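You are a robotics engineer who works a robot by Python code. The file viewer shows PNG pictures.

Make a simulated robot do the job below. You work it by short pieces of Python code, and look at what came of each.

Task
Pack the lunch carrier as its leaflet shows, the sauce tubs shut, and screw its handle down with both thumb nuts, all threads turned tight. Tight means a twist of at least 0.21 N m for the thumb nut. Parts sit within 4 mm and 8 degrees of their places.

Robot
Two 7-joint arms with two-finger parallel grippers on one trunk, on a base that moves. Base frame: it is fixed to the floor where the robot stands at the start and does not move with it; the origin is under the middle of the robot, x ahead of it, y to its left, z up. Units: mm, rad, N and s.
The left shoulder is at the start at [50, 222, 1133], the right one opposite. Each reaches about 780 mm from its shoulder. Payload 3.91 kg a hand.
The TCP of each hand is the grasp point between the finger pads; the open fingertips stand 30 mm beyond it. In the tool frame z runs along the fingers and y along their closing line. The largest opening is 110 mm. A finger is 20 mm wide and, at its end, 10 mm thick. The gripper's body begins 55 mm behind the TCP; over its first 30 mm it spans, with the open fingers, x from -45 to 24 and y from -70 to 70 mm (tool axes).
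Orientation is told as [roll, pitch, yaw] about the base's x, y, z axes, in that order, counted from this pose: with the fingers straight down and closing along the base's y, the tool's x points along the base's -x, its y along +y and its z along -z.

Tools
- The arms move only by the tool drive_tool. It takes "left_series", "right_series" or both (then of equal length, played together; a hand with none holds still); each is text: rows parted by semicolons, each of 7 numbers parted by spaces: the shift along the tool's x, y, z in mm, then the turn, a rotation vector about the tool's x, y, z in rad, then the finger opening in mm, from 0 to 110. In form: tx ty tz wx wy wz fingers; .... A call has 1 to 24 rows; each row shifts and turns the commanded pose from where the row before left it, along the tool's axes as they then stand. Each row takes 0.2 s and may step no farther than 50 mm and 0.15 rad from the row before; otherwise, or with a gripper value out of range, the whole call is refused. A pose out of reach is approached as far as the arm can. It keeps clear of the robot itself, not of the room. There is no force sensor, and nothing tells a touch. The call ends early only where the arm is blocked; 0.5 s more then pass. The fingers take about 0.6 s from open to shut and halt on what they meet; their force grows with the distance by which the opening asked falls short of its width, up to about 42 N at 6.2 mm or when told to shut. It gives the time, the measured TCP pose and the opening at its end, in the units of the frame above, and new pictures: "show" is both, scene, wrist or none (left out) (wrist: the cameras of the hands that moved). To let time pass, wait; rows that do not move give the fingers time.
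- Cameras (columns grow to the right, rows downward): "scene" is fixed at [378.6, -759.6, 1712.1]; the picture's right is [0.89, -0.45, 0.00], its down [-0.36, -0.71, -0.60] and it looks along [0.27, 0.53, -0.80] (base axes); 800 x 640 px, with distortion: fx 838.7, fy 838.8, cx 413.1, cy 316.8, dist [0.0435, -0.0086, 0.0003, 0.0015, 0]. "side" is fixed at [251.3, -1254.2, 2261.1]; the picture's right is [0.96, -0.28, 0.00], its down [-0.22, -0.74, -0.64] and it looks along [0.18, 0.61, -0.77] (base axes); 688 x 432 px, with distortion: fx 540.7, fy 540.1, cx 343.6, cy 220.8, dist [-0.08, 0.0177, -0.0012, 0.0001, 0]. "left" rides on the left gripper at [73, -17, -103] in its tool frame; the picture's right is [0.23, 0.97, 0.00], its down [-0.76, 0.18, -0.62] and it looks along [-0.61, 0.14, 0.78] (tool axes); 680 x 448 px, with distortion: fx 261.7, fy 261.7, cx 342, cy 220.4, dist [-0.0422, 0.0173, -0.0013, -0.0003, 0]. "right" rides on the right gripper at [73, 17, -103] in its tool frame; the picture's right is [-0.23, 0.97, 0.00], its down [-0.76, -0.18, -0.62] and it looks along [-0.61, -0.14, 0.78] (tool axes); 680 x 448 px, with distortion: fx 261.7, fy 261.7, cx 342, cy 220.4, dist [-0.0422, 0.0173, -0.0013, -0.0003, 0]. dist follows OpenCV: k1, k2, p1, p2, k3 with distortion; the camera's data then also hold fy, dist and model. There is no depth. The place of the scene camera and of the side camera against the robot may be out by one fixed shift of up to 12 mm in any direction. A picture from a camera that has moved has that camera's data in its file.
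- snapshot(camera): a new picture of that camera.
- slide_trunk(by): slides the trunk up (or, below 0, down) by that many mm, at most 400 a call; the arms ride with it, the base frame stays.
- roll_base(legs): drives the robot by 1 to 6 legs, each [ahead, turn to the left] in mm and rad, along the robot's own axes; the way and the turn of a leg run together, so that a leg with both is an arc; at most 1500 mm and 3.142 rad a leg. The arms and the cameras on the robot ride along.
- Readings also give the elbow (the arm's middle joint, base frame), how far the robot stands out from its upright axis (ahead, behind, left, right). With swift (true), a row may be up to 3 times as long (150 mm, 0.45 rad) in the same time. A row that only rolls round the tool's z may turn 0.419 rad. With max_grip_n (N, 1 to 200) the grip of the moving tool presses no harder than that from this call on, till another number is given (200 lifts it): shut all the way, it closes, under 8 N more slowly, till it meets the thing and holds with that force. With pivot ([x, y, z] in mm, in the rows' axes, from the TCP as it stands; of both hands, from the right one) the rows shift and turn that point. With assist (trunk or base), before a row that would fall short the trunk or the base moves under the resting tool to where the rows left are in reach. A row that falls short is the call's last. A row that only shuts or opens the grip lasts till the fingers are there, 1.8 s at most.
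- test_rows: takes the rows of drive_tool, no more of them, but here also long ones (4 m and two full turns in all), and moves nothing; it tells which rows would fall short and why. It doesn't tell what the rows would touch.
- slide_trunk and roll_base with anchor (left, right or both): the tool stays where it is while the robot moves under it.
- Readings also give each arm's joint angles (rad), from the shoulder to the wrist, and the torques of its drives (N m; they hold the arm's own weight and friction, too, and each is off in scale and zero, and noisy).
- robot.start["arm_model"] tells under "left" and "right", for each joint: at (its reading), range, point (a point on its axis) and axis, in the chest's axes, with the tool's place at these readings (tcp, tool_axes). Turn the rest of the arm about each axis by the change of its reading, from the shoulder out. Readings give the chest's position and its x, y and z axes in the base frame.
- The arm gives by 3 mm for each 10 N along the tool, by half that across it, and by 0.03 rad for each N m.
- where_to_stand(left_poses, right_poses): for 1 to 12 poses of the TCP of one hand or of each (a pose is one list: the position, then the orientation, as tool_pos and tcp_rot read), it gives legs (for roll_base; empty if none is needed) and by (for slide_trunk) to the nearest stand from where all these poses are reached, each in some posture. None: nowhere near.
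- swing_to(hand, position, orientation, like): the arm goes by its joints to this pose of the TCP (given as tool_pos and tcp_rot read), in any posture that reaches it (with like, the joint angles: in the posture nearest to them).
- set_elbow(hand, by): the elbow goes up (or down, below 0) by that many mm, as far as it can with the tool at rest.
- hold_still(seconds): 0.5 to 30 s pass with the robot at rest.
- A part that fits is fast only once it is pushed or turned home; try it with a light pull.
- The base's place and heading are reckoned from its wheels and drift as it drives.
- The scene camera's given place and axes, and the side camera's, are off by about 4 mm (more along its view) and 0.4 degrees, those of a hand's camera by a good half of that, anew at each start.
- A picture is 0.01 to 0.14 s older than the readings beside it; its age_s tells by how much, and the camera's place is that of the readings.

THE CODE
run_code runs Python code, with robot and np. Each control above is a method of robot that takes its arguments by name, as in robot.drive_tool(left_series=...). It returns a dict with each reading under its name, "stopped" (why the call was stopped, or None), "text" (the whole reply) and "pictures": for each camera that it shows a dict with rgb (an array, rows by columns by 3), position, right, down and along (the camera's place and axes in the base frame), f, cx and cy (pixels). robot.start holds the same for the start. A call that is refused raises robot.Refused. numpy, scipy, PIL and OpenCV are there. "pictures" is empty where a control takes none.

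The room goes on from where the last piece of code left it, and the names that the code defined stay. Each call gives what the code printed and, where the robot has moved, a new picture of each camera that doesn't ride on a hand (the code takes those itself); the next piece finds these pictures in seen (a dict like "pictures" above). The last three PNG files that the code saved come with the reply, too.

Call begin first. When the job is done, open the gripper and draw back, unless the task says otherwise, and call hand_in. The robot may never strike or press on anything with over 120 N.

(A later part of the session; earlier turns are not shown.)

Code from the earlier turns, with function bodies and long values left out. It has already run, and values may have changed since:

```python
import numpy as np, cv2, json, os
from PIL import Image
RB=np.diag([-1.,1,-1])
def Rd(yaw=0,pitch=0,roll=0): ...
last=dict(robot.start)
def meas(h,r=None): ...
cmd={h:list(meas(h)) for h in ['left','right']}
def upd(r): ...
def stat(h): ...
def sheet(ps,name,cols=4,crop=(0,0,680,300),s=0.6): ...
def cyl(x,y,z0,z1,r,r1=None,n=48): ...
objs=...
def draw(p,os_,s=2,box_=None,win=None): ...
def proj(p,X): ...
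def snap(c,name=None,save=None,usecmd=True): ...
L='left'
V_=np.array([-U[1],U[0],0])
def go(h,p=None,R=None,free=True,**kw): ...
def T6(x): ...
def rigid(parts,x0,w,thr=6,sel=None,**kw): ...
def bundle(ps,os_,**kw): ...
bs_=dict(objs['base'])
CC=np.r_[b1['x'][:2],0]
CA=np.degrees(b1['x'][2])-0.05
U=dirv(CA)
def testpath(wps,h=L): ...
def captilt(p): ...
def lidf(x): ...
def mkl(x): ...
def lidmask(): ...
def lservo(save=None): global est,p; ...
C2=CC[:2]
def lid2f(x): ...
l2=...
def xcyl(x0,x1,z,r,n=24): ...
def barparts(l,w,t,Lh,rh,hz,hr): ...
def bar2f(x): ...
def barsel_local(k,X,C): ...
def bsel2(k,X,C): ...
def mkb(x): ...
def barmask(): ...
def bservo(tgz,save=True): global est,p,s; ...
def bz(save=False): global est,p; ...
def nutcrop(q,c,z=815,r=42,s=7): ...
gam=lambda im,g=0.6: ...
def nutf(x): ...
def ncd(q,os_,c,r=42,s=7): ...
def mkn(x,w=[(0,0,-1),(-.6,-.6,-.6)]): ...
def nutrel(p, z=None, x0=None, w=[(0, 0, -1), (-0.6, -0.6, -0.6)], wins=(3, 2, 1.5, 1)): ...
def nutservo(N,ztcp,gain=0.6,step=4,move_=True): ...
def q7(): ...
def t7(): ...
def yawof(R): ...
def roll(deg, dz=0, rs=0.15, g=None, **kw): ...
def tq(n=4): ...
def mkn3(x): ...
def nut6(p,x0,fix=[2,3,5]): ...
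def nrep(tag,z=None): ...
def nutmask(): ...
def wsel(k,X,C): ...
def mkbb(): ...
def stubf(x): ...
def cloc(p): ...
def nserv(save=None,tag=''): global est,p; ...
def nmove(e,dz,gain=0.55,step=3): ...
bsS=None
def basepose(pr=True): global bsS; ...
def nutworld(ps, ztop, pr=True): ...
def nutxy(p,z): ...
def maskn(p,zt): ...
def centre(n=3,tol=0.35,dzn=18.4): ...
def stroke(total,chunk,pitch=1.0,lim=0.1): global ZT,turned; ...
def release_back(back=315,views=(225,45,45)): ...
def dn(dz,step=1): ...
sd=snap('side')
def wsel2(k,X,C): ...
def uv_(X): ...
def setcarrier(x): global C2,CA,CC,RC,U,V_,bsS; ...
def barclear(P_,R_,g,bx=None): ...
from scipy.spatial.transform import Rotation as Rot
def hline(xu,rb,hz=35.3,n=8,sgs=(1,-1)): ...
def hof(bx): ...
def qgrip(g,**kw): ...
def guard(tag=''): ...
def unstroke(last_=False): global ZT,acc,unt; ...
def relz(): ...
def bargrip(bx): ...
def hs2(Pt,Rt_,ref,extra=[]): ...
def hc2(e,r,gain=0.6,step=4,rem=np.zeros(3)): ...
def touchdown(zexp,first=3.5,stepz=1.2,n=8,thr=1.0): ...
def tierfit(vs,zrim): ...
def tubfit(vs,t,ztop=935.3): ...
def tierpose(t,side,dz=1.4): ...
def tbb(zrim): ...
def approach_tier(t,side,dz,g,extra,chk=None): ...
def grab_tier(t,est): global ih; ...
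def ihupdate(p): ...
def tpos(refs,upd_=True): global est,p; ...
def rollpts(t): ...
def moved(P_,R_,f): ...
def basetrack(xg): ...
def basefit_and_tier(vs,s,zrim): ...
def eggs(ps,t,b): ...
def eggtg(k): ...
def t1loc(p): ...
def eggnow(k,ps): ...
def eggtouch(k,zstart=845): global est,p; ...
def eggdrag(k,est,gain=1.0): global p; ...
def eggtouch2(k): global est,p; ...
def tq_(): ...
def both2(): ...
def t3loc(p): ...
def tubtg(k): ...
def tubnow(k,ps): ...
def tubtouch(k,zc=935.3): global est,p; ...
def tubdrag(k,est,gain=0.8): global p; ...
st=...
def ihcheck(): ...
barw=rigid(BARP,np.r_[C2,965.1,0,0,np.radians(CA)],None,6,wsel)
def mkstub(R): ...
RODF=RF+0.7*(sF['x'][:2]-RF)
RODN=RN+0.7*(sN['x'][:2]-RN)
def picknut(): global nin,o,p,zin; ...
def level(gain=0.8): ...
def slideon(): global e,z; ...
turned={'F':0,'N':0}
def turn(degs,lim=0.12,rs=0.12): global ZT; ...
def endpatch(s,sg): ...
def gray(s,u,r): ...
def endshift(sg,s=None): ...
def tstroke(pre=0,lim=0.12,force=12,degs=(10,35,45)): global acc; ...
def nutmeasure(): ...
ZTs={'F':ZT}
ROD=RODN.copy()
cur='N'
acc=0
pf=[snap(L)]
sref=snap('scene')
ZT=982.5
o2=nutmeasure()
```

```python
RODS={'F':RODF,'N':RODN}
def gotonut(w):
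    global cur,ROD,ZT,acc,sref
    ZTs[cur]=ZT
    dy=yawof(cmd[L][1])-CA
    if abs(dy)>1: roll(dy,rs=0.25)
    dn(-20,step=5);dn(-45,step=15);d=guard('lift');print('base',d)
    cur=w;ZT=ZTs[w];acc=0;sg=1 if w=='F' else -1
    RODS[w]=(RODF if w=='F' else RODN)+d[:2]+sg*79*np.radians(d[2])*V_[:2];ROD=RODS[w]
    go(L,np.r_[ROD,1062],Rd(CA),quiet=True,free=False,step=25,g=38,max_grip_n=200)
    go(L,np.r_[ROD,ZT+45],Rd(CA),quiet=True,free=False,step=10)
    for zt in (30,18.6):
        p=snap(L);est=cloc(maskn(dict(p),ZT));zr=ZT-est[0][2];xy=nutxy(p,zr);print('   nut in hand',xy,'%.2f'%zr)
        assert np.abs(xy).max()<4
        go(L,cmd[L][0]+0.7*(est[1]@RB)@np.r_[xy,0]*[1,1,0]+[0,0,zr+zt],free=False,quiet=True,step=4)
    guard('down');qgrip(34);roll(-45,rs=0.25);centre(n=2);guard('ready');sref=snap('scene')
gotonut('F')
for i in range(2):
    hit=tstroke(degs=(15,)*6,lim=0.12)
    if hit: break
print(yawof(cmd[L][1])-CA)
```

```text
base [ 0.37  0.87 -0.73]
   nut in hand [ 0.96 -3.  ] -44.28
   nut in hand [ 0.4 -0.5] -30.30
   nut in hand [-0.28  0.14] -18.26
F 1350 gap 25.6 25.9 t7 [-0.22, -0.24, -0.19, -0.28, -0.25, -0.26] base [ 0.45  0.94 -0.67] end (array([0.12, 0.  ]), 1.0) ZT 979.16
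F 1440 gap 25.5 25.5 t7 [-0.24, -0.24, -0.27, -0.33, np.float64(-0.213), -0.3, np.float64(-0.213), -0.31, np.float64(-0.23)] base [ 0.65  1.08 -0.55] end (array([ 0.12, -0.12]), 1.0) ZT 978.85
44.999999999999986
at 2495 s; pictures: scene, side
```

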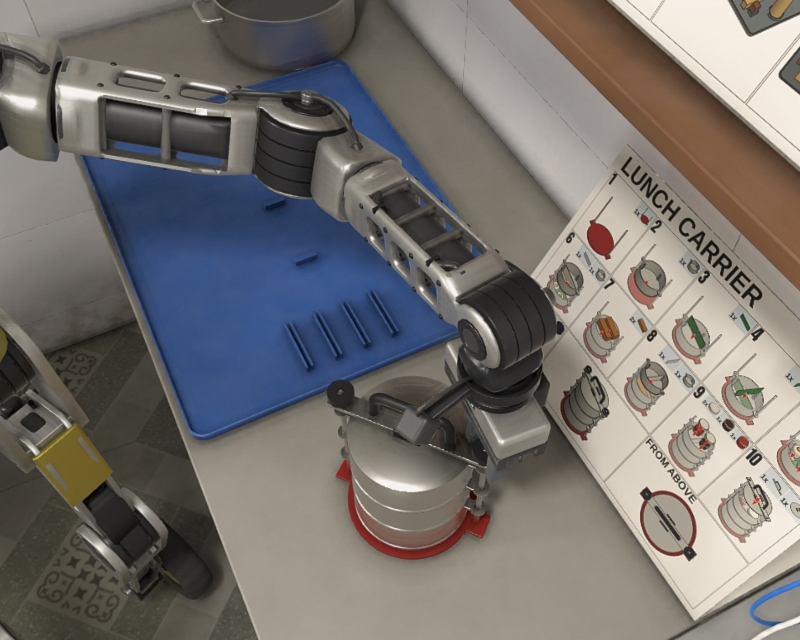

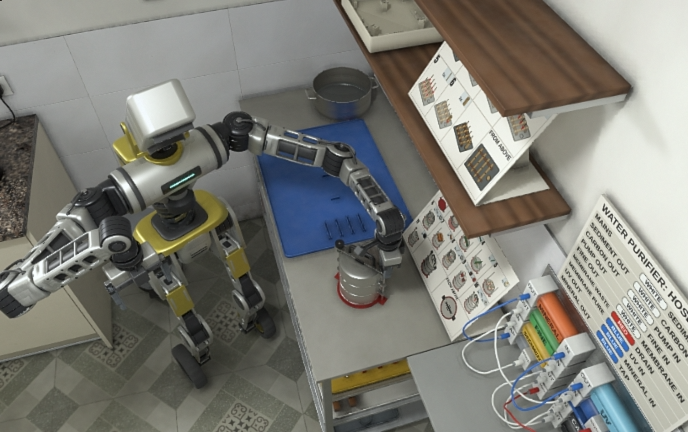

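```python
def tighten(target,maxdeg=90,stepd=7.5,force=20,rs=0.07,relax=True):
    global ZT
    assert abs(yawof(cmd[L][1])-CA-45)<3
    g=qgrip(0,max_grip_n=force);z0=tq(3)[6];b0=basepose(False);print('grip',g,'t7 at rest %.3f'%z0)
    done=0;hit=False
    while done<maxdeg-1e-6:
        roll(stepd,rs=rs);done+=stepd;turned[cur]+=stepd;ZT-=1.25*stepd/360;t=t7();gap=last['left_finger_gap'];lagy=yawof(meas(L)[1])-yawof(cmd[L][1])
        t2_=tq(1)[6] if relax else 0
        d=basepose(False)-b0
        print('  %s %.1f  twist now %.2f later %.2f gap %.1f yawlag %.2f'%(cur,turned[cur],-0.165-t,-0.165-t2_,gap,lagy),'base',d)
        if np.abs(d[:2]).max()>1.5 or abs(d[2])>1.5: print('base moving');break
        if -0.165-t>=target: hit=True;break
    return done,hit
def release(done):
    qgrip(34,max_grip_n=200);roll(-done,rs=0.25)
b_ref=basepose()
done,hit=tighten(0.27)
```

```text
base shift [ 0.51  0.74 -0.48]
grip 25.2 t7 at rest -0.167
  F 1447.5  twist now 0.07 later 0.07 gap 25.1 yawlag 1.48 base [-0.   -0.01 -0.01]
  F 1455.0  twist now 0.15 later 0.11 gap 25.1 yawlag 1.53 base [ 0.01  0.   -0.05]
  F 1462.5  twist now 0.20 later 0.10 gap 25.1 yawlag 1.53 base [-0.    0.02 -0.06]
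  F 1470.0  twist now 0.17 later 0.07 gap 25.1 yawlag 1.58 base [ 0.01 -0.01 -0.06]
  F 1477.5  twist now 0.19 later 0.12 gap 25.1 yawlag 1.57 base [ 0.01 -0.01 -0.07]
  F 1485.0  twist now 0.21 later 0.12 gap 25.1 yawlag 1.57 base [ 0.02 -0.03 -0.1 ]
  F 1492.5  twist now 0.18 later 0.11 gap 25.1 yawlag 1.22 base [ 0.03 -0.02 -0.1 ]
  F 1500.0  twist now 0.14 later 0.18 gap 25.1 yawlag 1.84 base [ 0.06 -0.03 -0.15]
  F 1507.5  twist now 0.26 later 0.07 gap 25.1 yawlag 1.55 base [ 0.07 -0.02 -0.16]
  F 1515.0  twist now 0.23 later 0.14 gap 25.1 yawlag 1.43 base [ 0.08 -0.04 -0.15]
  F 1522.5  twist now 0.26 later 0.13 gap 25.1 yawlag 1.42 base [ 0.09 -0.03 -0.15]
  F 1530.0  twist now 0.21 later 0.08 gap 25.1 yawlag 1.30 base [ 0.1  -0.03 -0.15]
at 2513 s; pictures: scene, side
```

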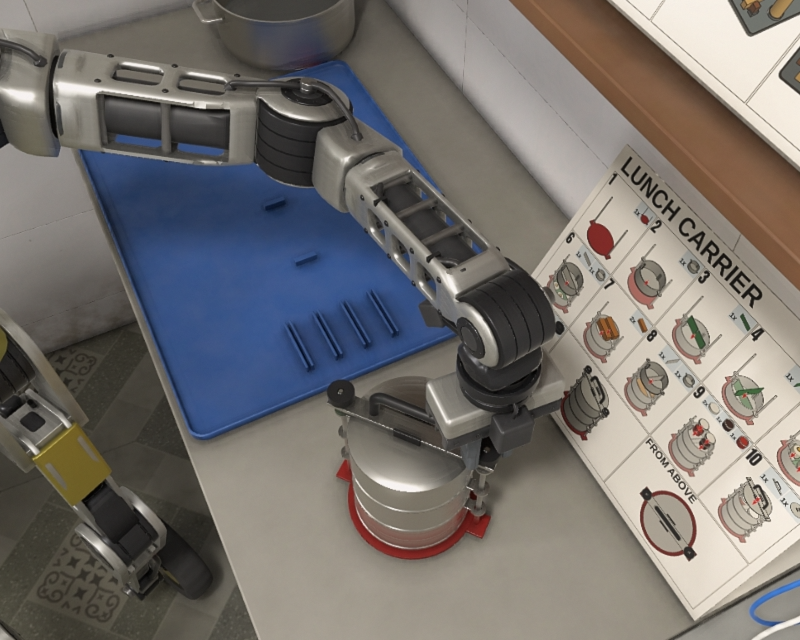

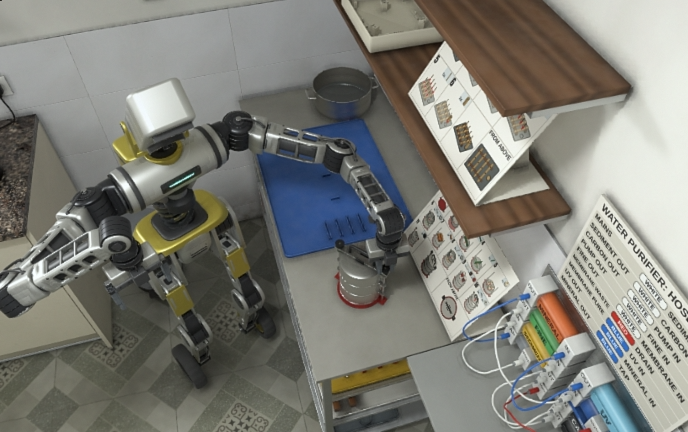

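```python
release(done)
gotonut('N')
b_ref=basepose()
done,hit=tighten(0.42)
```

```text
base [ 0.21 -0.1  -0.19]
   nut in hand [1.96 2.26] -44.08
   nut in hand [0.73 0.45] -30.31
   nut in hand [-0.    0.99] -17.61
   nut in hand [-0.59  0.3 ] -18.71
   nut in hand [-0.27  0.82] -18.55
   base shift [ 0.71  0.64 -0.7 ]
grip 25.5 t7 at rest -0.150
  N 1447.5  twist now 0.23 later 0.08 gap 25.2 yawlag 1.54 base [ 0.    0.01 -0.02]
  N 1455.0  twist now 0.18 later 0.05 gap 25.2 yawlag 1.25 base [-0.    0.01 -0.05]
  N 1462.5  twist now 0.21 later 0.07 gap 25.2 yawlag 1.41 base [ 0.    0.02 -0.03]
  N 1470.0  twist now 0.19 later 0.11 gap 25.2 yawlag 1.46 base [-0.    0.02 -0.04]
  N 1477.5  twist now 0.26 later 0.08 gap 25.2 yawlag 1.46 base [-0.    0.01 -0.05]
  N 1485.0  twist now 0.23 later 0.12 gap 25.2 yawlag 1.22 base [-0.    0.02 -0.03]
  N 1492.5  twist now 0.23 later 0.15 gap 25.2 yawlag 1.67 base [ 0.    0.01 -0.05]
  N 1500.0  twist now 0.24 later 0.08 gap 25.2 yawlag 1.38 base [ 0.    0.01 -0.1 ]
  N 1507.5  twist now 0.26 later 0.12 gap 25.2 yawlag 1.55 base [-0.02  0.09 -0.2 ]
  N 1515.0  twist now 0.31 later 0.11 gap 25.2 yawlag 1.60 base [-0.04  0.23 -0.3 ]
  N 1522.5  twist now 0.29 later 0.26 gap 25.2 yawlag 1.82 base [-0.05  0.22 -0.33]
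  N 1530.0  twist now 0.28 later 0.17 gap 25.2 yawlag 1.70 base [-0.04  0.22 -0.34]
at 2543 s; pictures: scene, side
```

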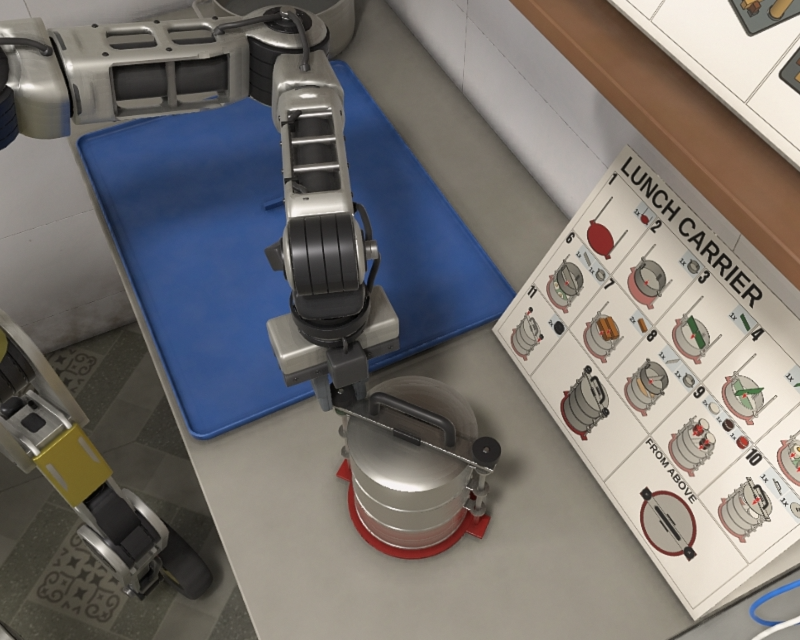

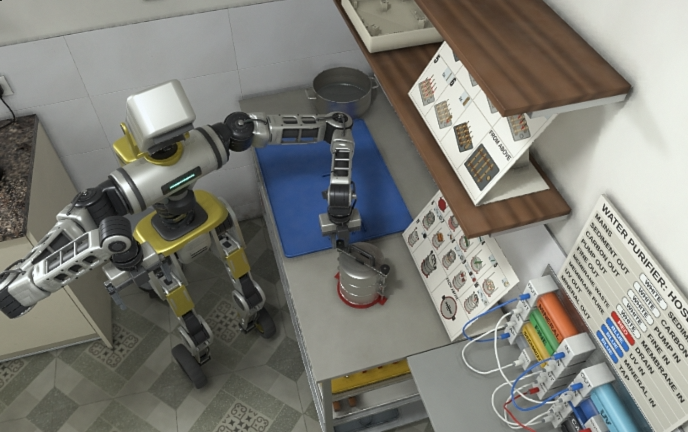

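```python
release(done)
centre(n=1);b_ref=basepose()
done,hit=tighten(0.42,maxdeg=45,force=24)
release(done)
gotonut('F')
b_ref=basepose()
done,hit=tighten(0.44,maxdeg=45,force=24)
```

```text
nut in hand [0.35 1.06] -18.46
   nut in hand [0.05 0.26] -18.80
   base shift [ 0.68  0.84 -1.05]
grip 25.3 t7 at rest -0.160
  N 1537.5  twist now 0.30 later 0.13 gap 25.3 yawlag 1.82 base [ 0.    0.01 -0.05]
  N 1545.0  twist now 0.31 later 0.17 gap 25.3 yawlag 1.70 base [ 0.01  0.01 -0.05]
  N 1552.5  twist now 0.30 later 0.12 gap 25.3 yawlag 1.35 base [ 0.02  0.01 -0.1 ]
  N 1560.0  twist now 0.30 later 0.12 gap 25.3 yawlag 1.81 base [ 0.01  0.02 -0.19]
  N 1567.5  twist now 0.29 later 0.19 gap 25.3 yawlag 1.69 base [ 0.03  0.02 -0.15]
  N 1575.0  twist now 0.31 later 0.29 gap 25.3 yawlag 1.97 base [ 0.03  0.03 -0.25]
base [ 0.01  0.02 -0.19]
   nut in hand [ 0.1  -3.67] -42.73
   nut in hand [-0.07 -0.62] -30.45
   nut in hand [0.48 0.11] -19.51
   nut in hand [ 0.09 -0.03] -19.00
   base shift [ 0.68  0.85 -1.23]
grip 25.1 t7 at rest -0.157
  F 1537.5  twist now 0.29 later 0.14 gap 25.0 yawlag 1.71 base [-0.   -0.   -0.03]
  F 1545.0  twist now 0.33 later 0.13 gap 25.0 yawlag 1.82 base [ 0.01 -0.01 -0.03]
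  F 1552.5  twist now 0.08 later 0.17 gap 25.0 yawlag 1.18 base [0.24 0.03 0.08]
  F 1560.0  twist now 0.34 later 0.23 gap 25.0 yawlag 1.86 base [-0.03  0.18 -0.16]
  F 1567.5  twist now 0.36 later 0.24 gap 25.0 yawlag 1.92 base [0.27 0.17 0.05]
  F 1575.0  twist now 0.34 later 0.20 gap 25.0 yawlag 1.74 base [ 0.11  0.39 -0.22]
at 2579 s; pictures: scene, side
```

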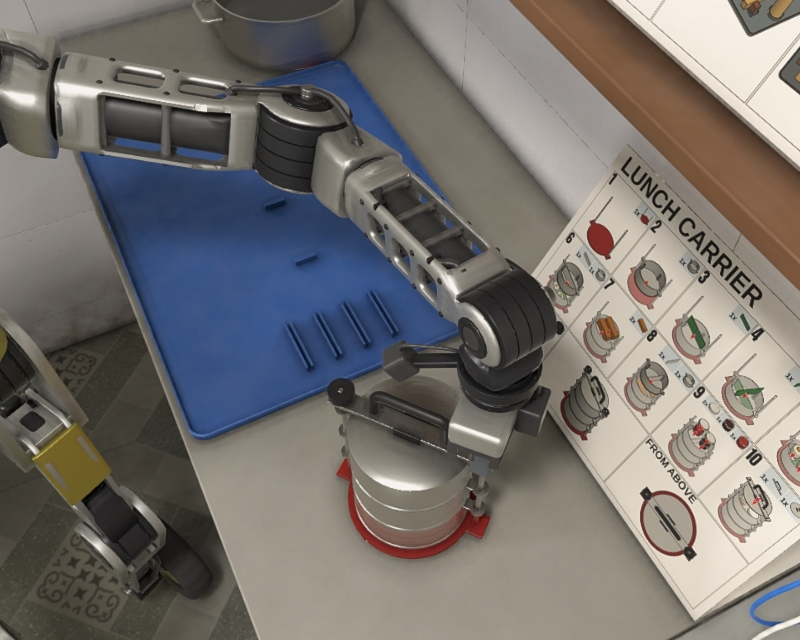

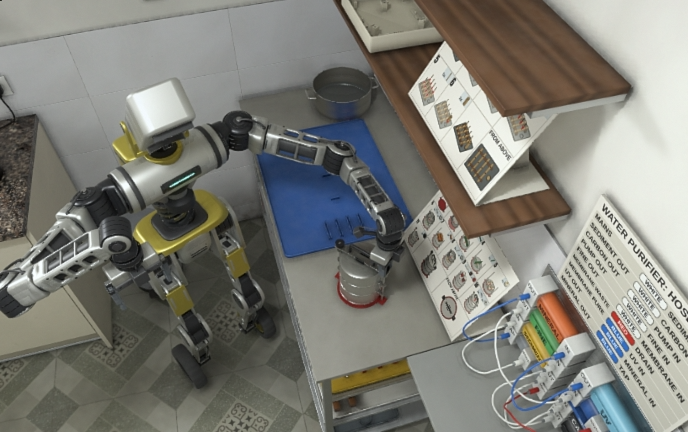

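```python
for i in range(2):
    roll(-5,rs=0.05);turned[cur]-=5;t=t7();print('back: twist %.2f later %.2f'%(-0.165-t,-0.165-tq(1)[6]),'gap',last['left_finger_gap'],'yawlag %.2f'%(yawof(meas(L)[1])-yawof(cmd[L][1])))
b0=basepose(False)
for d in (5,5,7.5,7.5,7.5,7.5,7.5,7.5):
    roll(d,rs=0.07);turned[cur]+=d;t=t7();lagy=yawof(meas(L)[1])-yawof(cmd[L][1]);db=basepose(False)-b0
    print(turned[cur],'twist %.2f later %.2f'%(-0.165-t,-0.165-tq(1)[6]),'gap',last['left_finger_gap'],'yawlag %.2f'%lagy,db)
    if np.abs(db).max()>1.5 or -0.165-t>0.47: break
print(yawof(cmd[L][1])-CA)
```

```text
back: twist -0.33 later -0.26 gap 25.0 yawlag 1.03
back: twist -0.33 later -0.12 gap 25.0 yawlag 1.08
1570.0 twist 0.36 later 0.20 gap 25.0 yawlag 1.44 [-0.96 -0.22 -1.08]
1575.0 twist 0.34 later 0.19 gap 25.0 yawlag 1.68 [-0.57 -0.04 -0.78]
1582.5 twist 0.38 later 0.20 gap 25.0 yawlag 1.62 [-0.25 -0.1  -0.59]
1590.0 twist 0.41 later 0.36 gap 25.1 yawlag 1.78 [-0.49  0.07 -0.86]
1597.5 twist 0.24 later 0.29 gap 25.1 yawlag 1.55 [-0.65  1.08 -1.05]
1605.0 twist 0.39 later 0.33 gap 25.1 yawlag 1.71 [ 15.84  11.36 -14.83]
-29.999999999999993
at 2589 s; pictures: scene, side
```

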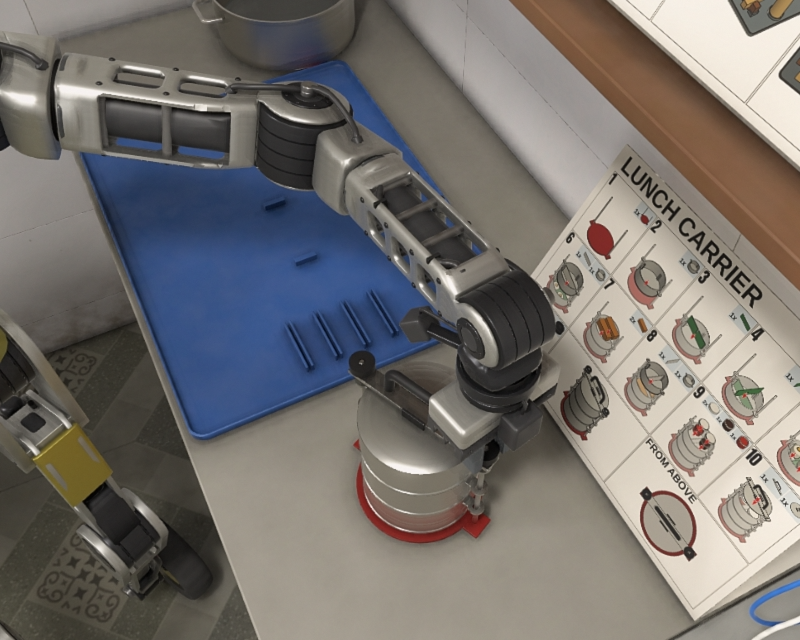

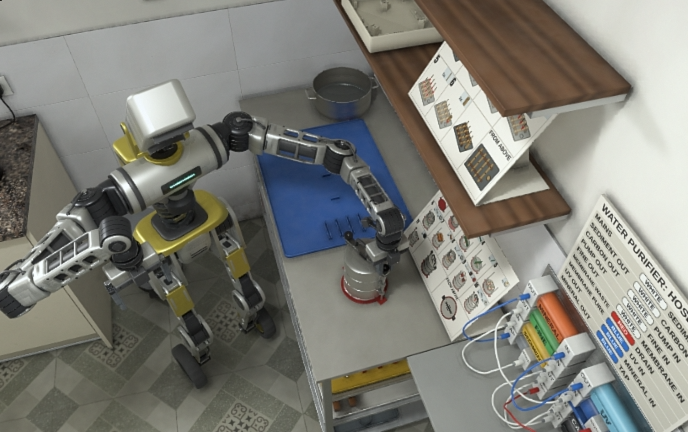

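```python
roll(-0.6,rs=0.05);print(t7())
qgrip(34,max_grip_n=200)
dn(-20,step=5);dn(-50,step=15)
s=snap('scene');d=basepose();print(d)
xb=bsS.copy();Cn=xb[:2].copy();An=np.degrees(xb[2]);print(Cn,An)
Image.fromarray(draw(s,[dict(bs_,x=xb)],s=5,box_=(320,330,530,570))).save('b.png')
```

```text
-0.39
   base shift [ 17.32  12.37 -15.17]
[ 17.32  12.37 -15.17]
[ 582.77 -381.41] -66.06725248458082
at 2593 s; pictures: scene, side, b.png
```

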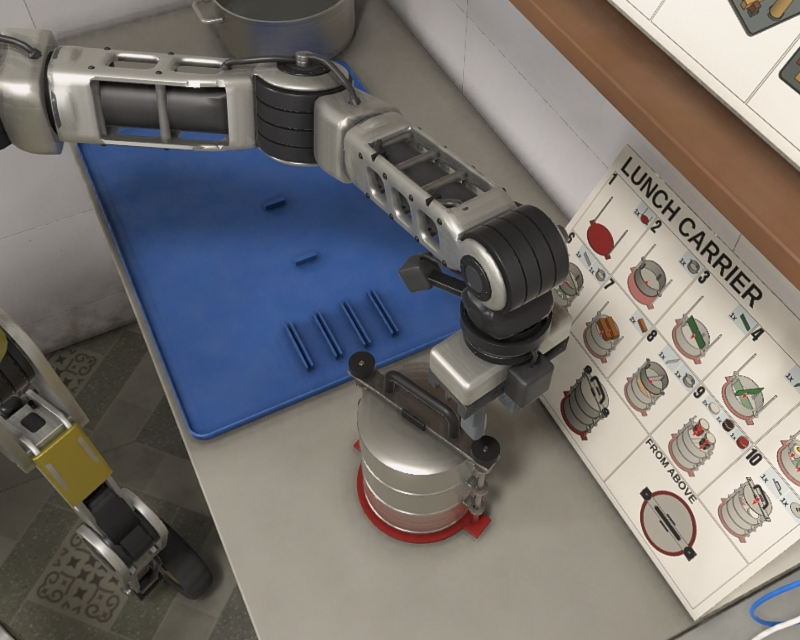

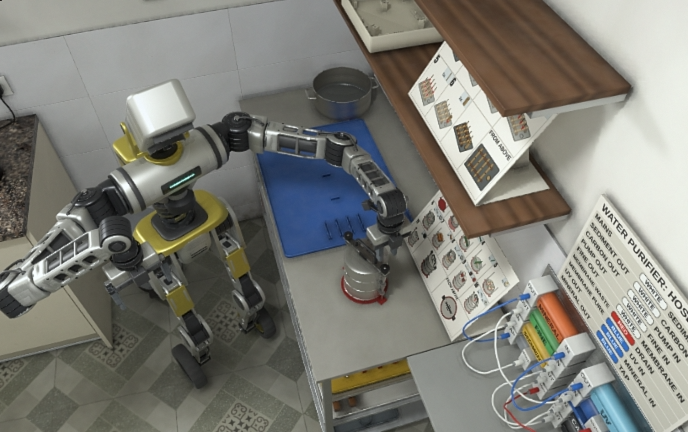

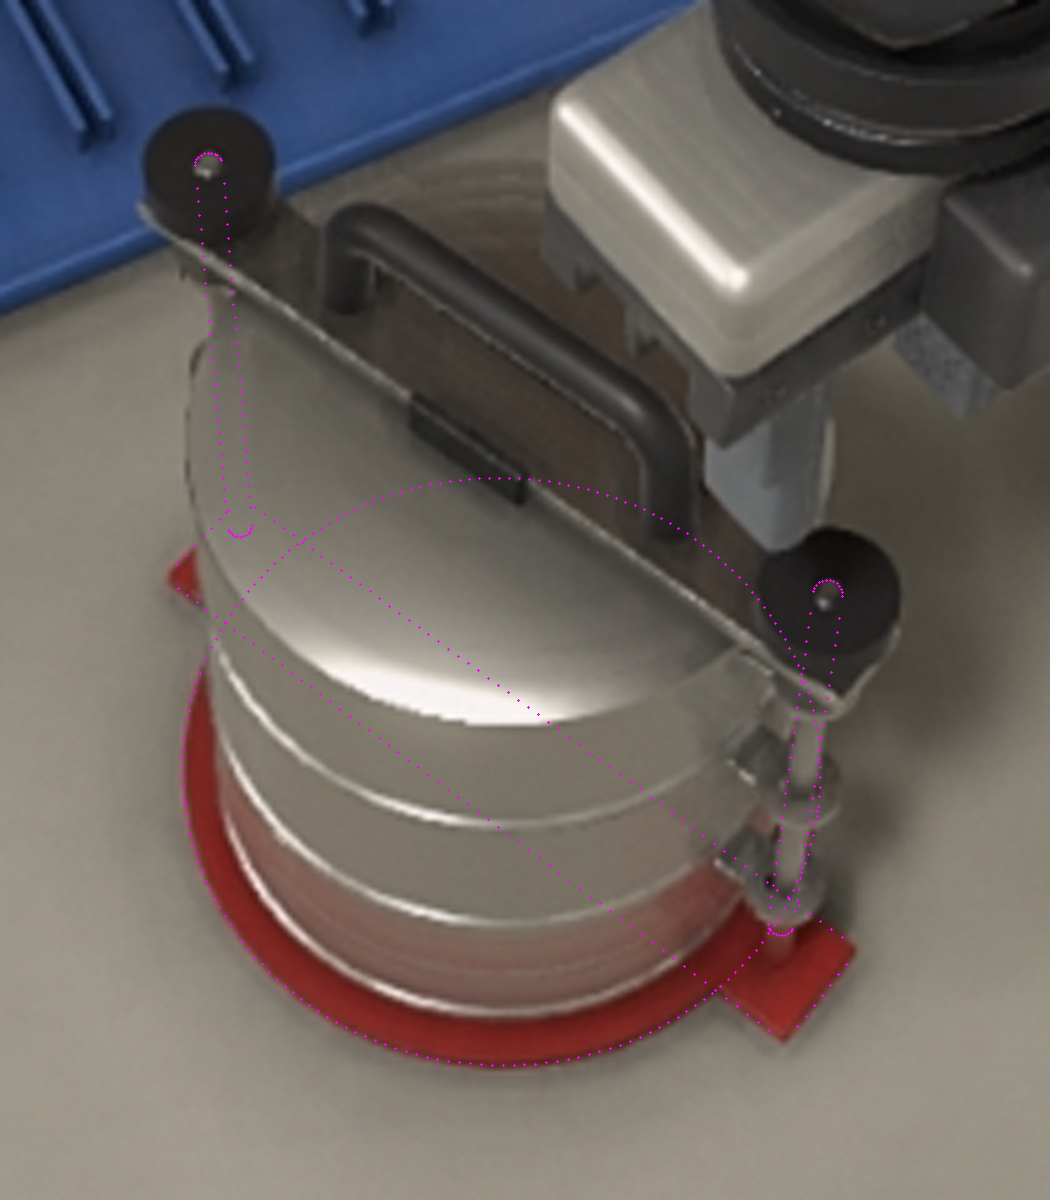

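```python
C_start=CC.copy();A_start=CA
def movemodels(xb):
    global RODF,RODN,b_ref
    dA=xb[2]-np.radians(CA);R2=Rot.from_euler('z',dA).as_matrix()[:2,:2];f=lambda q:xb[:2]+R2@(np.array(q[:2])-CC[:2])
    for o in (l2,barw): o['x'][:2]=f(o['x']);o['x'][5]+=dA
    RODF,RODN=f(RODF),f(RODN)
    setcarrier(xb);b_ref=basepose()
movemodels(xb)
ZTs['F']=ZT+0.05;cur='N';ZT=ZTs['N'];ROD=RODN;print(ZT,ROD,CA)
go(L,np.r_[ROD,1066],Rd(CA),quiet=True,free=False,step=25,g=38,max_grip_n=200)
go(L,np.r_[ROD,ZT+45],Rd(CA),quiet=True,free=False,step=10)
for zt in (30,18.9):
    p=snap(L);est=cloc(maskn(dict(p),ZT));zr=ZT-est[0][2];xy=nutxy(p,zr);print('   nut in hand',xy,'%.2f'%zr)
    assert np.abs(xy).max()<4
    go(L,cmd[L][0]+0.7*(est[1]@RB)@np.r_[xy,0]*[1,1,0]+[0,0,zr+zt],free=False,quiet=True,step=4)
guard('down');qgrip(34);centre(n=2,dzn=18.8);guard('ready')
def nutpx(s,w):
    u=proj(s,np.r_[RODF if w=='F' else RODN,978])[0].astype(int);g=cv2.cvtColor(np.ascontiguousarray(s['rgb'][u[1]-22:u[1]+22,u[0]-22:u[0]+22]),cv2.COLOR_RGB2GRAY)
    M=cv2.matchTemplate(gray(s,u,30),gray(sref,u,15),cv2.TM_CCOEFF_NORMED);_,mx,_,loc=cv2.minMaxLoc(M);return (np.array(loc)-120)/8
sref=snap('scene')
g=qgrip(0,max_grip_n=24);print('gap',g,'rest',tq(3)[6],'yaw',yawof(cmd[L][1])-CA)
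done=0
for i in range(8):
    roll(2.5,rs=0.03);done+=2.5;turned[cur]+=2.5;t=t7();px=nutpx(snap('scene'),'F')
    print(turned[cur],'twist %.2f'%(-0.165-t),'gap',last['left_finger_gap'],'far nut px',px)
    if np.abs(px).max()>2.0 or -0.165-t>0.45: break
```

```text
base shift [0.   0.01 0.01]
978.2812500000002 [ 550.57 -309.16] -66.06725248458082
   nut in hand [2.82 0.41] -44.68
   nut in hand [ 0.23 -0.28] -31.04
   nut in hand [ 0.86 -0.28] -18.72
   nut in hand [0.43 0.43] -18.56
   nut in hand [0.14 0.45] -18.70
gap 25.4 rest -0.14666666666666667 yaw -1.4210854715202004e-14
1577.5 twist 0.40 gap 25.4 far nut px [0. 0.]
1580.0 twist 0.32 gap 25.4 far nut px [-0.12  0.  ]
1582.5 twist 0.35 gap 25.4 far nut px [-0.12  0.  ]
1585.0 twist 0.38 gap 25.4 far nut px [-0.12  0.  ]
1587.5 twist 0.40 gap 25.4 far nut px [-0.12  0.  ]
1590.0 twist 0.21 gap 25.4 far nut px [-0.5  0. ]
1592.5 twist 0.39 gap 25.4 far nut px [-0.5   0.12]
1595.0 twist 0.43 gap 25.4 far nut px [-0.5   0.12]
at 2609 s; pictures: scene, side
```

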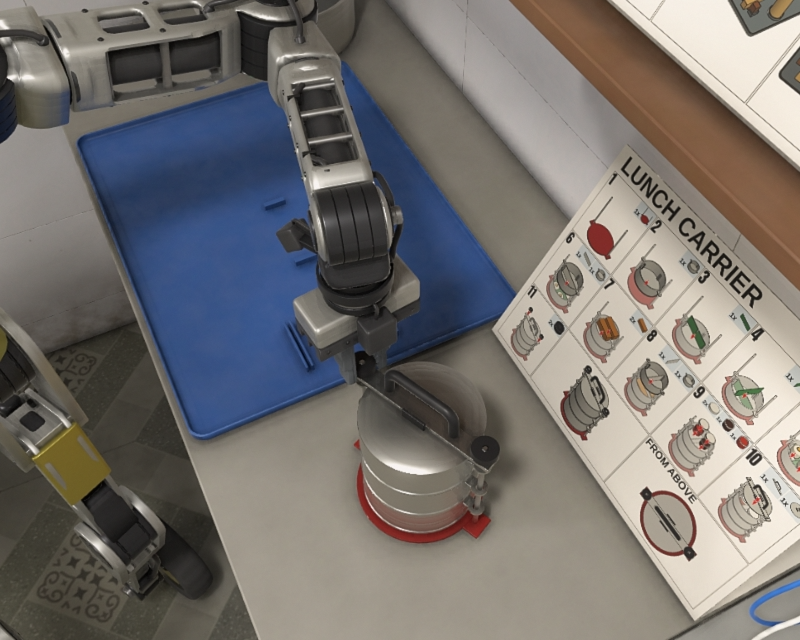

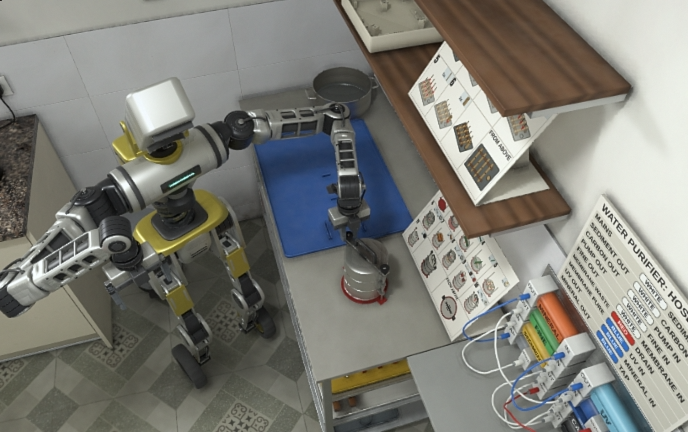

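```python
roll(-0.5,rs=0.03);print(t7())
qgrip(34,max_grip_n=200)
dn(-20,step=5);dn(-55,step=15);print(guard())
pv=[]
path=[(np.r_[RODN,1070],Rd(CA+60)),(np.r_[C2,1080],Rd(CA+90)),(np.r_[RODF,1070],Rd(CA+60)),(np.r_[C2,1080],Rd(CA)),(np.r_[RODF,1070],Rd(CA-90)),(np.r_[C2,1080],Rd(CA-90)),(np.r_[RODN,1070],Rd(CA-90))]
print(testpath(path))
for P_,R_ in path: go(L,P_,R_,quiet=True,step=25,g=80);pv.append(snap(L))
def mknw(R): 
    o=rigid([cyl(0,0,-10.2,0,13.87,n=48)],np.r_[R,978.5,0,0,0],[(-.6,-.6,-.6)],5);o['fix']=[3,4,5];return o
nF,nN=mknw(RODF),mknw(RODN)
bw=dict(barw);bw['x']=barw['x'].copy();bw['sel']=lambda k,X,C,x:(lambda Xl:((Xl[:,2]>-1)&(np.abs(Xl[:,0])>20)&(np.abs(Xl[:,0])<60)) if k==0 else (np.abs(Xl[:,0])<26 if k==3 else np.zeros(len(X),bool)))((X-x[:3])@T6(x))
ll=dict(l2);ll['x']=l2['x'].copy();ll['fix']=list(range(6,12))
for q in pv: q['sp']=1.0;q['sr']=0.08;q['d']=np.zeros(6)
bundle(pv,[bw,ll,mkbb(),nF,nN],wins=(3,2,1.5,1))
def uvz(X): d=np.array(X[:3])-CC;return np.round([d@U,d@V_,d[2]],2)
Rb=T6(bw['x']);print('bar',uvz(bw['x']),'pitch',np.degrees(np.arcsin(Rb[2,0])),'ang',np.degrees(bw['x'][5])-CA)
print('lid',uvz(ll['x']),np.degrees(ll['x'][3:5]),np.degrees(ll['x'][5])-CA,'nuts',uvz(nF['x']),uvz(nN['x']))
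sheet([draw(q,[bw,ll,nF,nN],s=2,box_=(180,0,520,280)) for q in pv[:6]],'a.png',cols=3,s=0.95)
```

```text
-0.17
[ 0.16  0.28 -0.53]
every row is in reach
n 2723 median |r| 0.19 inl 0.8
bar [ -2.12   0.29 964.  ] pitch 0.8236436974363186 ang -0.2173166589076061
lid [  0.6    0.19 955.76] [ 0.03 -0.16] -0.5190025218853407 nuts [ 79.35  -0.69 979.16] [-78.95   0.76 979.56]
at 2626 s; pictures: scene, side, a.png
```

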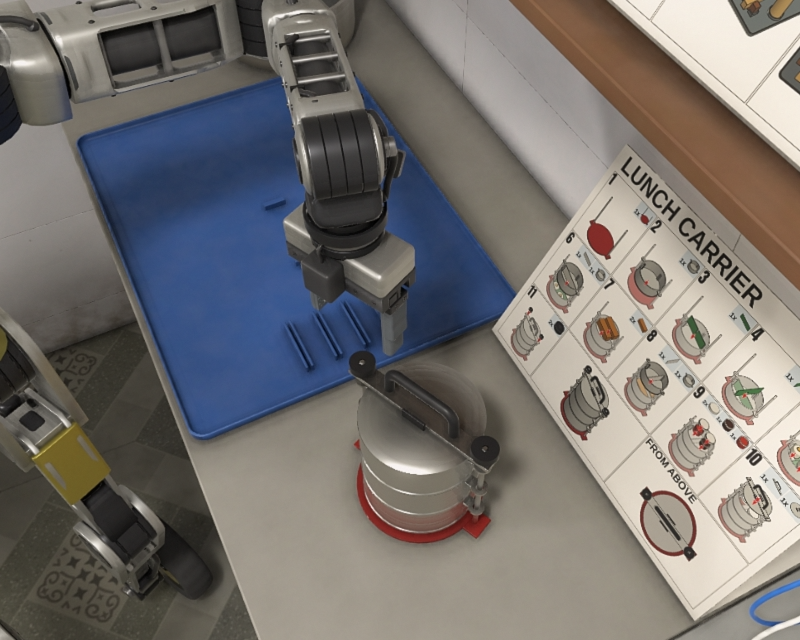

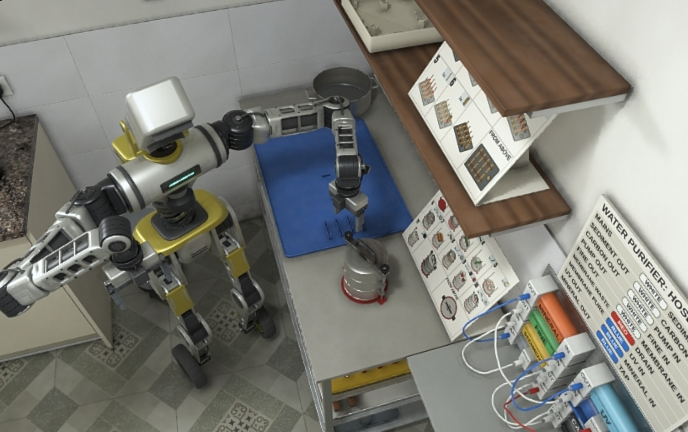

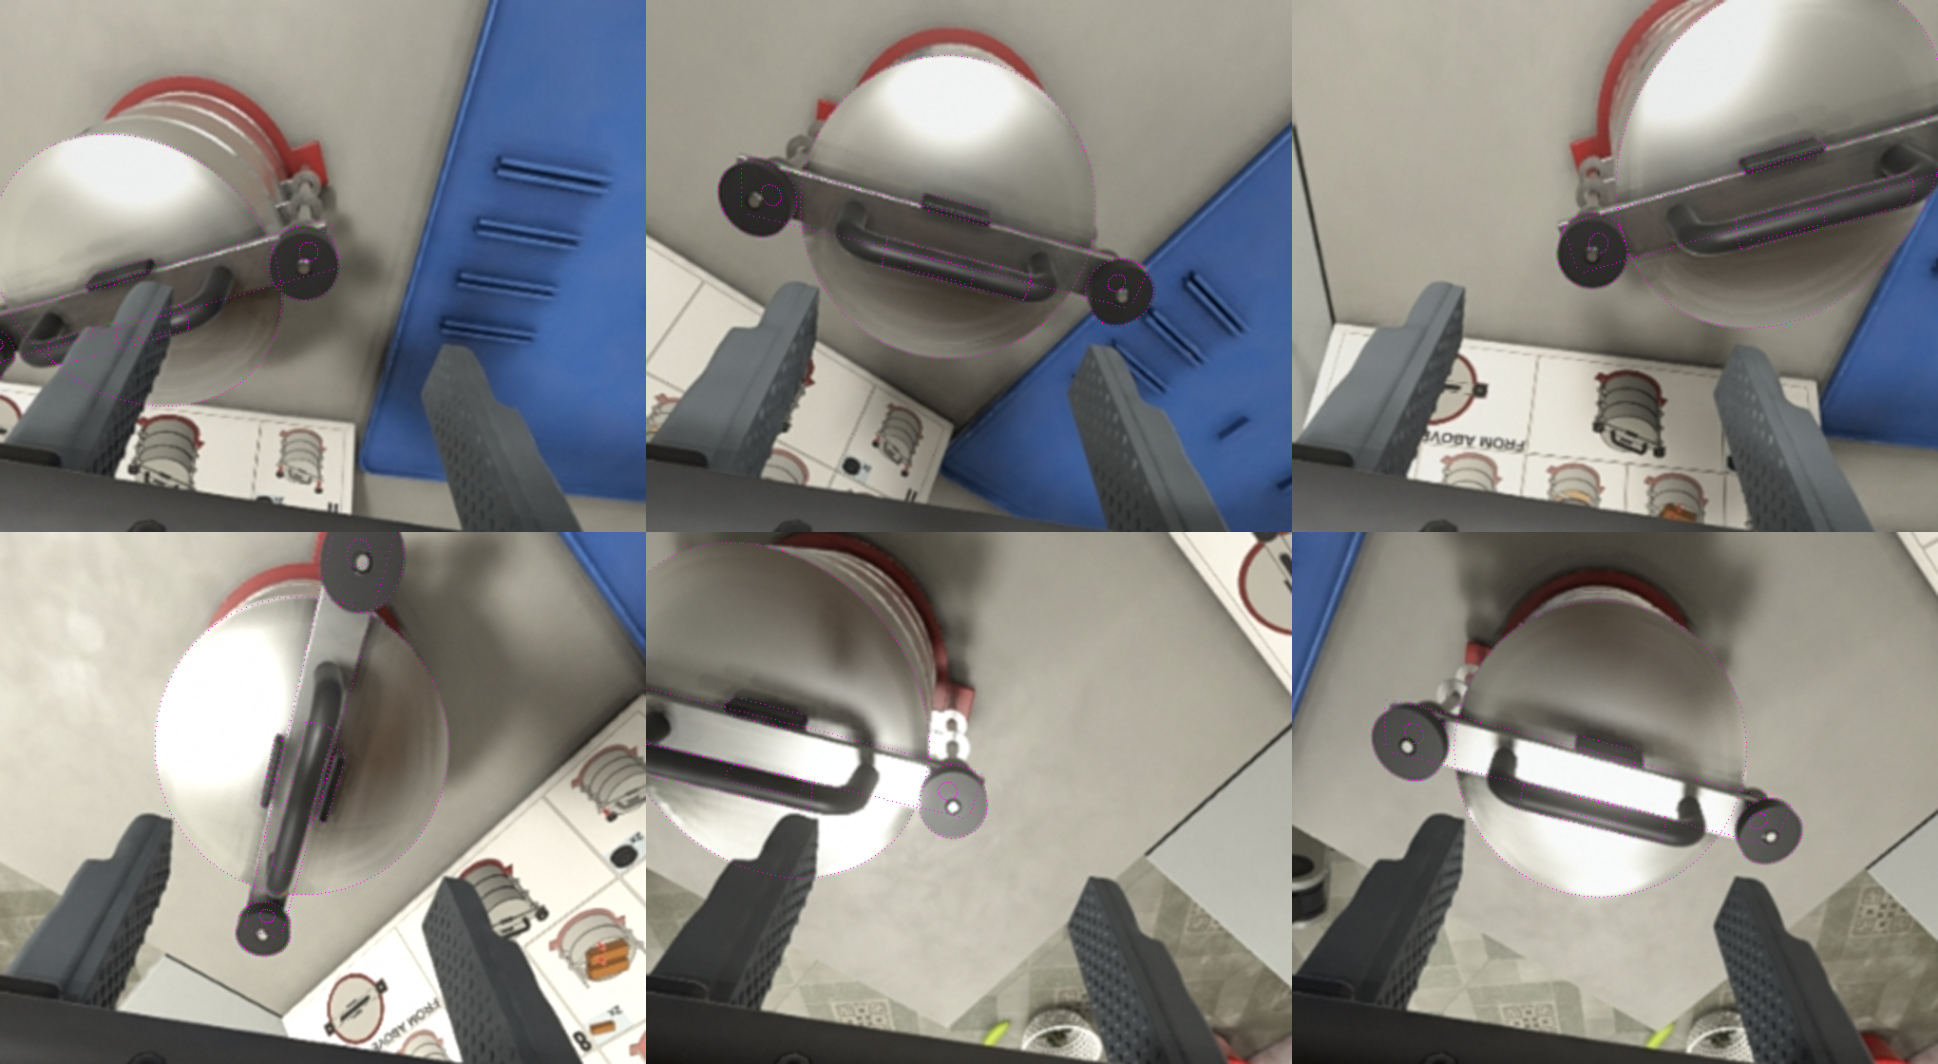

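```python
s=snap('scene');basepose();xb=bsS.copy();movemodels(xb)
ZTs['N']=979.0;cur='F';ZT=978.8;ROD=RODF
go(L,np.r_[C2,1075],Rd(CA),quiet=True,step=25,g=38)
upd(robot.hold_still(seconds=30))
go(L,np.r_[ROD,1066],Rd(CA),quiet=True,free=False,step=25,g=38,max_grip_n=200)
go(L,np.r_[ROD,ZT+45],Rd(CA),quiet=True,free=False,step=10)
for zt in (30,18.9):
    p=snap(L);est=cloc(maskn(dict(p),ZT));zr=ZT-est[0][2];xy=nutxy(p,zr);print('   nut in hand',xy,'%.2f'%zr)
    assert np.abs(xy).max()<4
    go(L,cmd[L][0]+0.7*(est[1]@RB)@np.r_[xy,0]*[1,1,0]+[0,0,zr+zt],free=False,quiet=True,step=4)
guard('down');qgrip(34)
# flats of the far nut were last aligned with the fingers 15 deg clockwise of crosswise
roll(15,rs=0.2);centre(n=2,dzn=18.8);guard('ready')
sref=snap('scene')
g=qgrip(0,max_grip_n=8);print('gap',g);g=qgrip(0,max_grip_n=24);print('gap',g,'rest',tq(3)[6],'yaw',yawof(cmd[L][1])-CA)
for i in range(3):
    roll(1.5,rs=0.03);turned[cur]+=1.5;t=t7();px=nutpx(snap('scene'),'N')
    print(turned[cur],'twist %.2f'%(-0.165-t),'gap',last['left_finger_gap'],'near nut px',px)
    if np.abs(px).max()>2.0 or -0.165-t>0.45: break
```

```text
base shift [ 0.17  0.26 -0.51]
   base shift [-0.02  0.01  0.  ]
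   nut in hand [ 1.81 -2.38] -45.94
   nut in hand [-0.68 -1.35] -30.39
   nut in hand [ 0.6  -0.11] -19.07
   nut in hand [ 0.64 -0.19] -19.15
   nut in hand [ 0.73 -0.26] -19.20
gap 26.0
gap 25.1 rest -0.22999999999999998 yaw -15.0
1606.5 twist 0.44 gap 25.6 near nut px [0. 0.]
1608.0 twist 0.52 gap 25.6 near nut px [0. 0.]
at 2670 s; pictures: scene, side
```

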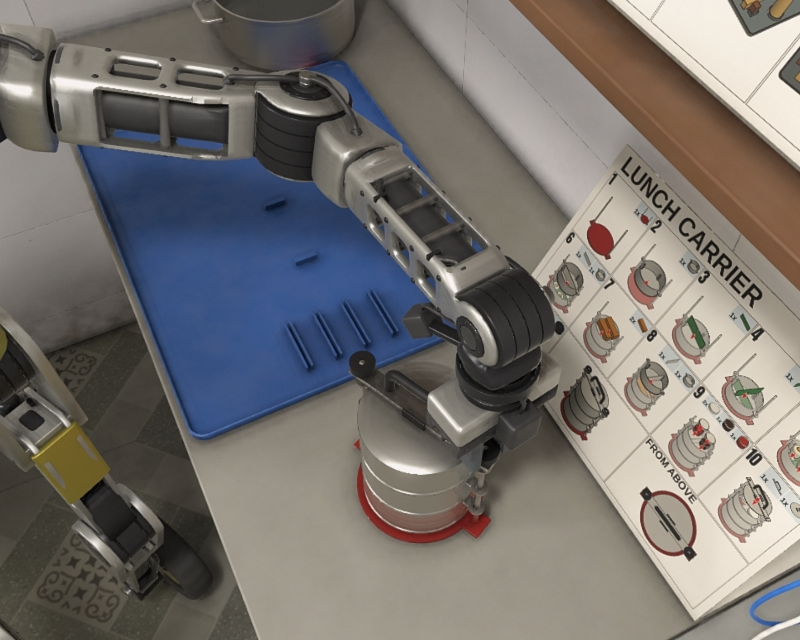

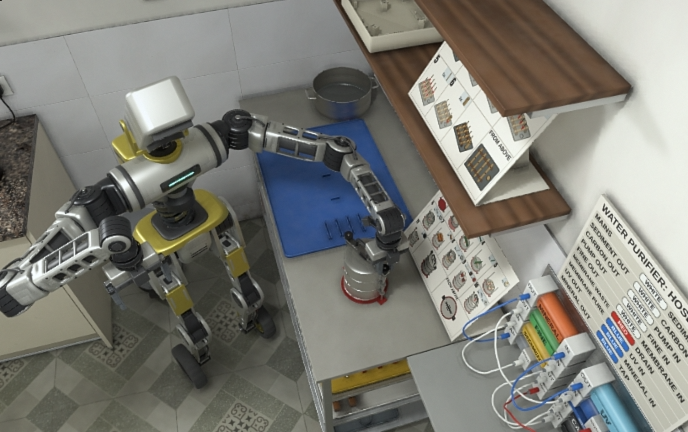

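```python
roll(-0.7,rs=0.03);print(t7())
qgrip(34,max_grip_n=200)
dn(-20,step=5);dn(-55,step=15);print(guard())
path=[(np.array([620,-250,1090.]),Rd(-70)),(np.array([590,-60,1080.]),Rd(-70)),(np.array([560,60,1080.]),Rd(-70))]
print(testpath(path))
for P_,R_ in path: go(L,P_,R_,quiet=True,step=30,g=110)
upd(robot.hold_still(seconds=3));stat(L);print(guard(),last['right_finger_gap'])
s=snap('scene');sd=robot.snapshot(camera='side')['pictures']['side']
st=robot.start['pictures']
Image.fromarray(np.hstack([st['scene']['rgb'],s['rgb']])).save('a.png')
Image.fromarray(np.hstack([st['side']['rgb'],sd['rgb']])).save('b.png')
Image.fromarray(cv2.resize(s['rgb'][330:570,320:530],None,fx=5,fy=5,interpolation=cv2.INTER_CUBIC)).save('c.png')
print('from start',CC[:2]-objs['base']['x'][:2],CA-np.degrees(objs['base']['x'][2]))
```

```text
-0.38
[ 0.13 -0.05  0.05]
left hand would fall short: row 3 (row 3: joint 2, 6 at its end (1 is at the shoulder); short by 15.0 mm and 0.0 rad; another posture of the arm reaches the last pose; with assist the robot looks for a place from which the rows are in reach)
Traceback (most recent call last):
  File "code328", line 6, in <module>
    for P_,R_ in path: go(L,P_,R_,quiet=True,step=30,g=110)
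                       ~~^^^^^^^^^^^^^^^^^^^^^^^^^^^^^^^^^^
  File "code27", line 22, in go
    try: move(h,p,R,**kw)
         ~~~~^^^^^^^^^^^^
  File "code23", line 16, in move
    ok=send(h,rows,pre,**kw);grip[h]=g1
  File "code23", line 6, in send
    if 'every row is in reach' not in t: raise Short(t)
                                         ^^^^^^^^^^^^^^
Short: left hand would fall short: row 5 (row 5: joint 2, 6 at its end (1 is at the shoulder); short by 13.0 mm and 0.0 rad; another posture of the arm reaches the last pose; with assist the robot looks for a place from which the rows are in reach)
at 2678 s; pictures: scene, side
```

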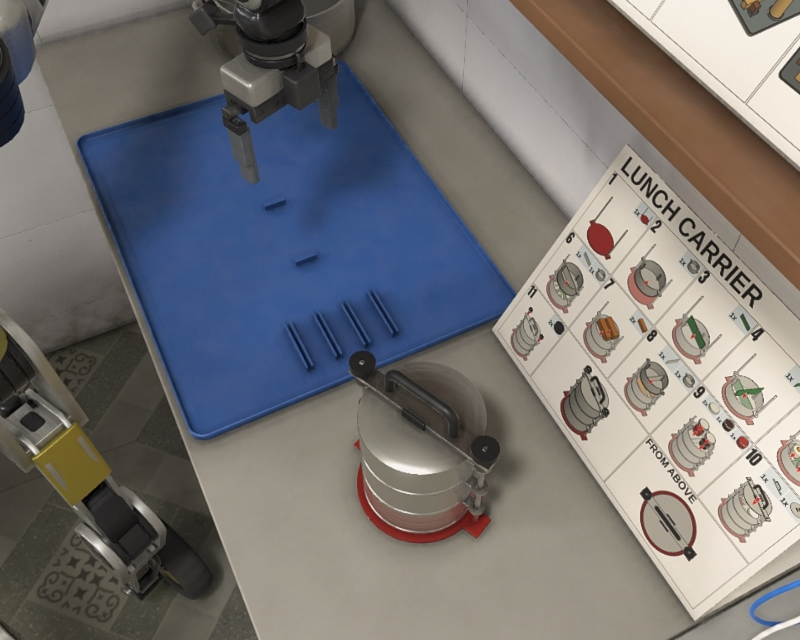

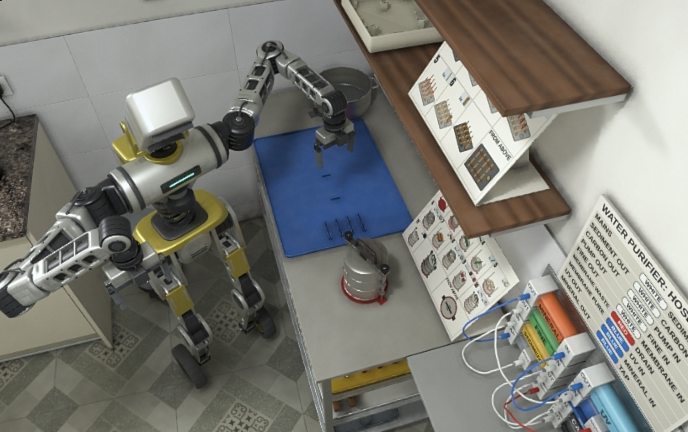

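```python
upd(robot.hold_still(seconds=3));stat(L);print(guard(),last['right_finger_gap'])
s=snap('scene');sd=robot.snapshot(camera='side')['pictures']['side']
st=robot.start['pictures'];print(list(st))
Image.fromarray(np.hstack([st['scene']['rgb'],s['rgb']])).save('a.png')
if 'side' in st: Image.fromarray(np.hstack([st['side']['rgb'],sd['rgb']])).save('b.png')
Image.fromarray(cv2.resize(s['rgb'][330:570,320:530],None,fx=5,fy=5,interpolation=cv2.INTER_CUBIC)).save('c.png')
print('from start',CC[:2]-objs['base']['x'][:2],CA-np.degrees(objs['base']['x'][2]))
```

```text
left t=2681 pos [ 585.5  -57.1 1081.7] rpy [ -0.17  -0.06 -68.98] gap 110.0 err [-4.4   2.84  1.58] rerr [-0.11  0.15  1.  ] q [ 1.26  2.24 -1.25  2.25  1.77 -1.51 -0.01] 
[ 0.12 -0.03  0.06] 109.8
['scene', 'right', 'left', 'side']
from start [17.71 10.86] -14.64446669986436
at 2681 s; pictures: scene, side, a.png, b.png, c.png
```

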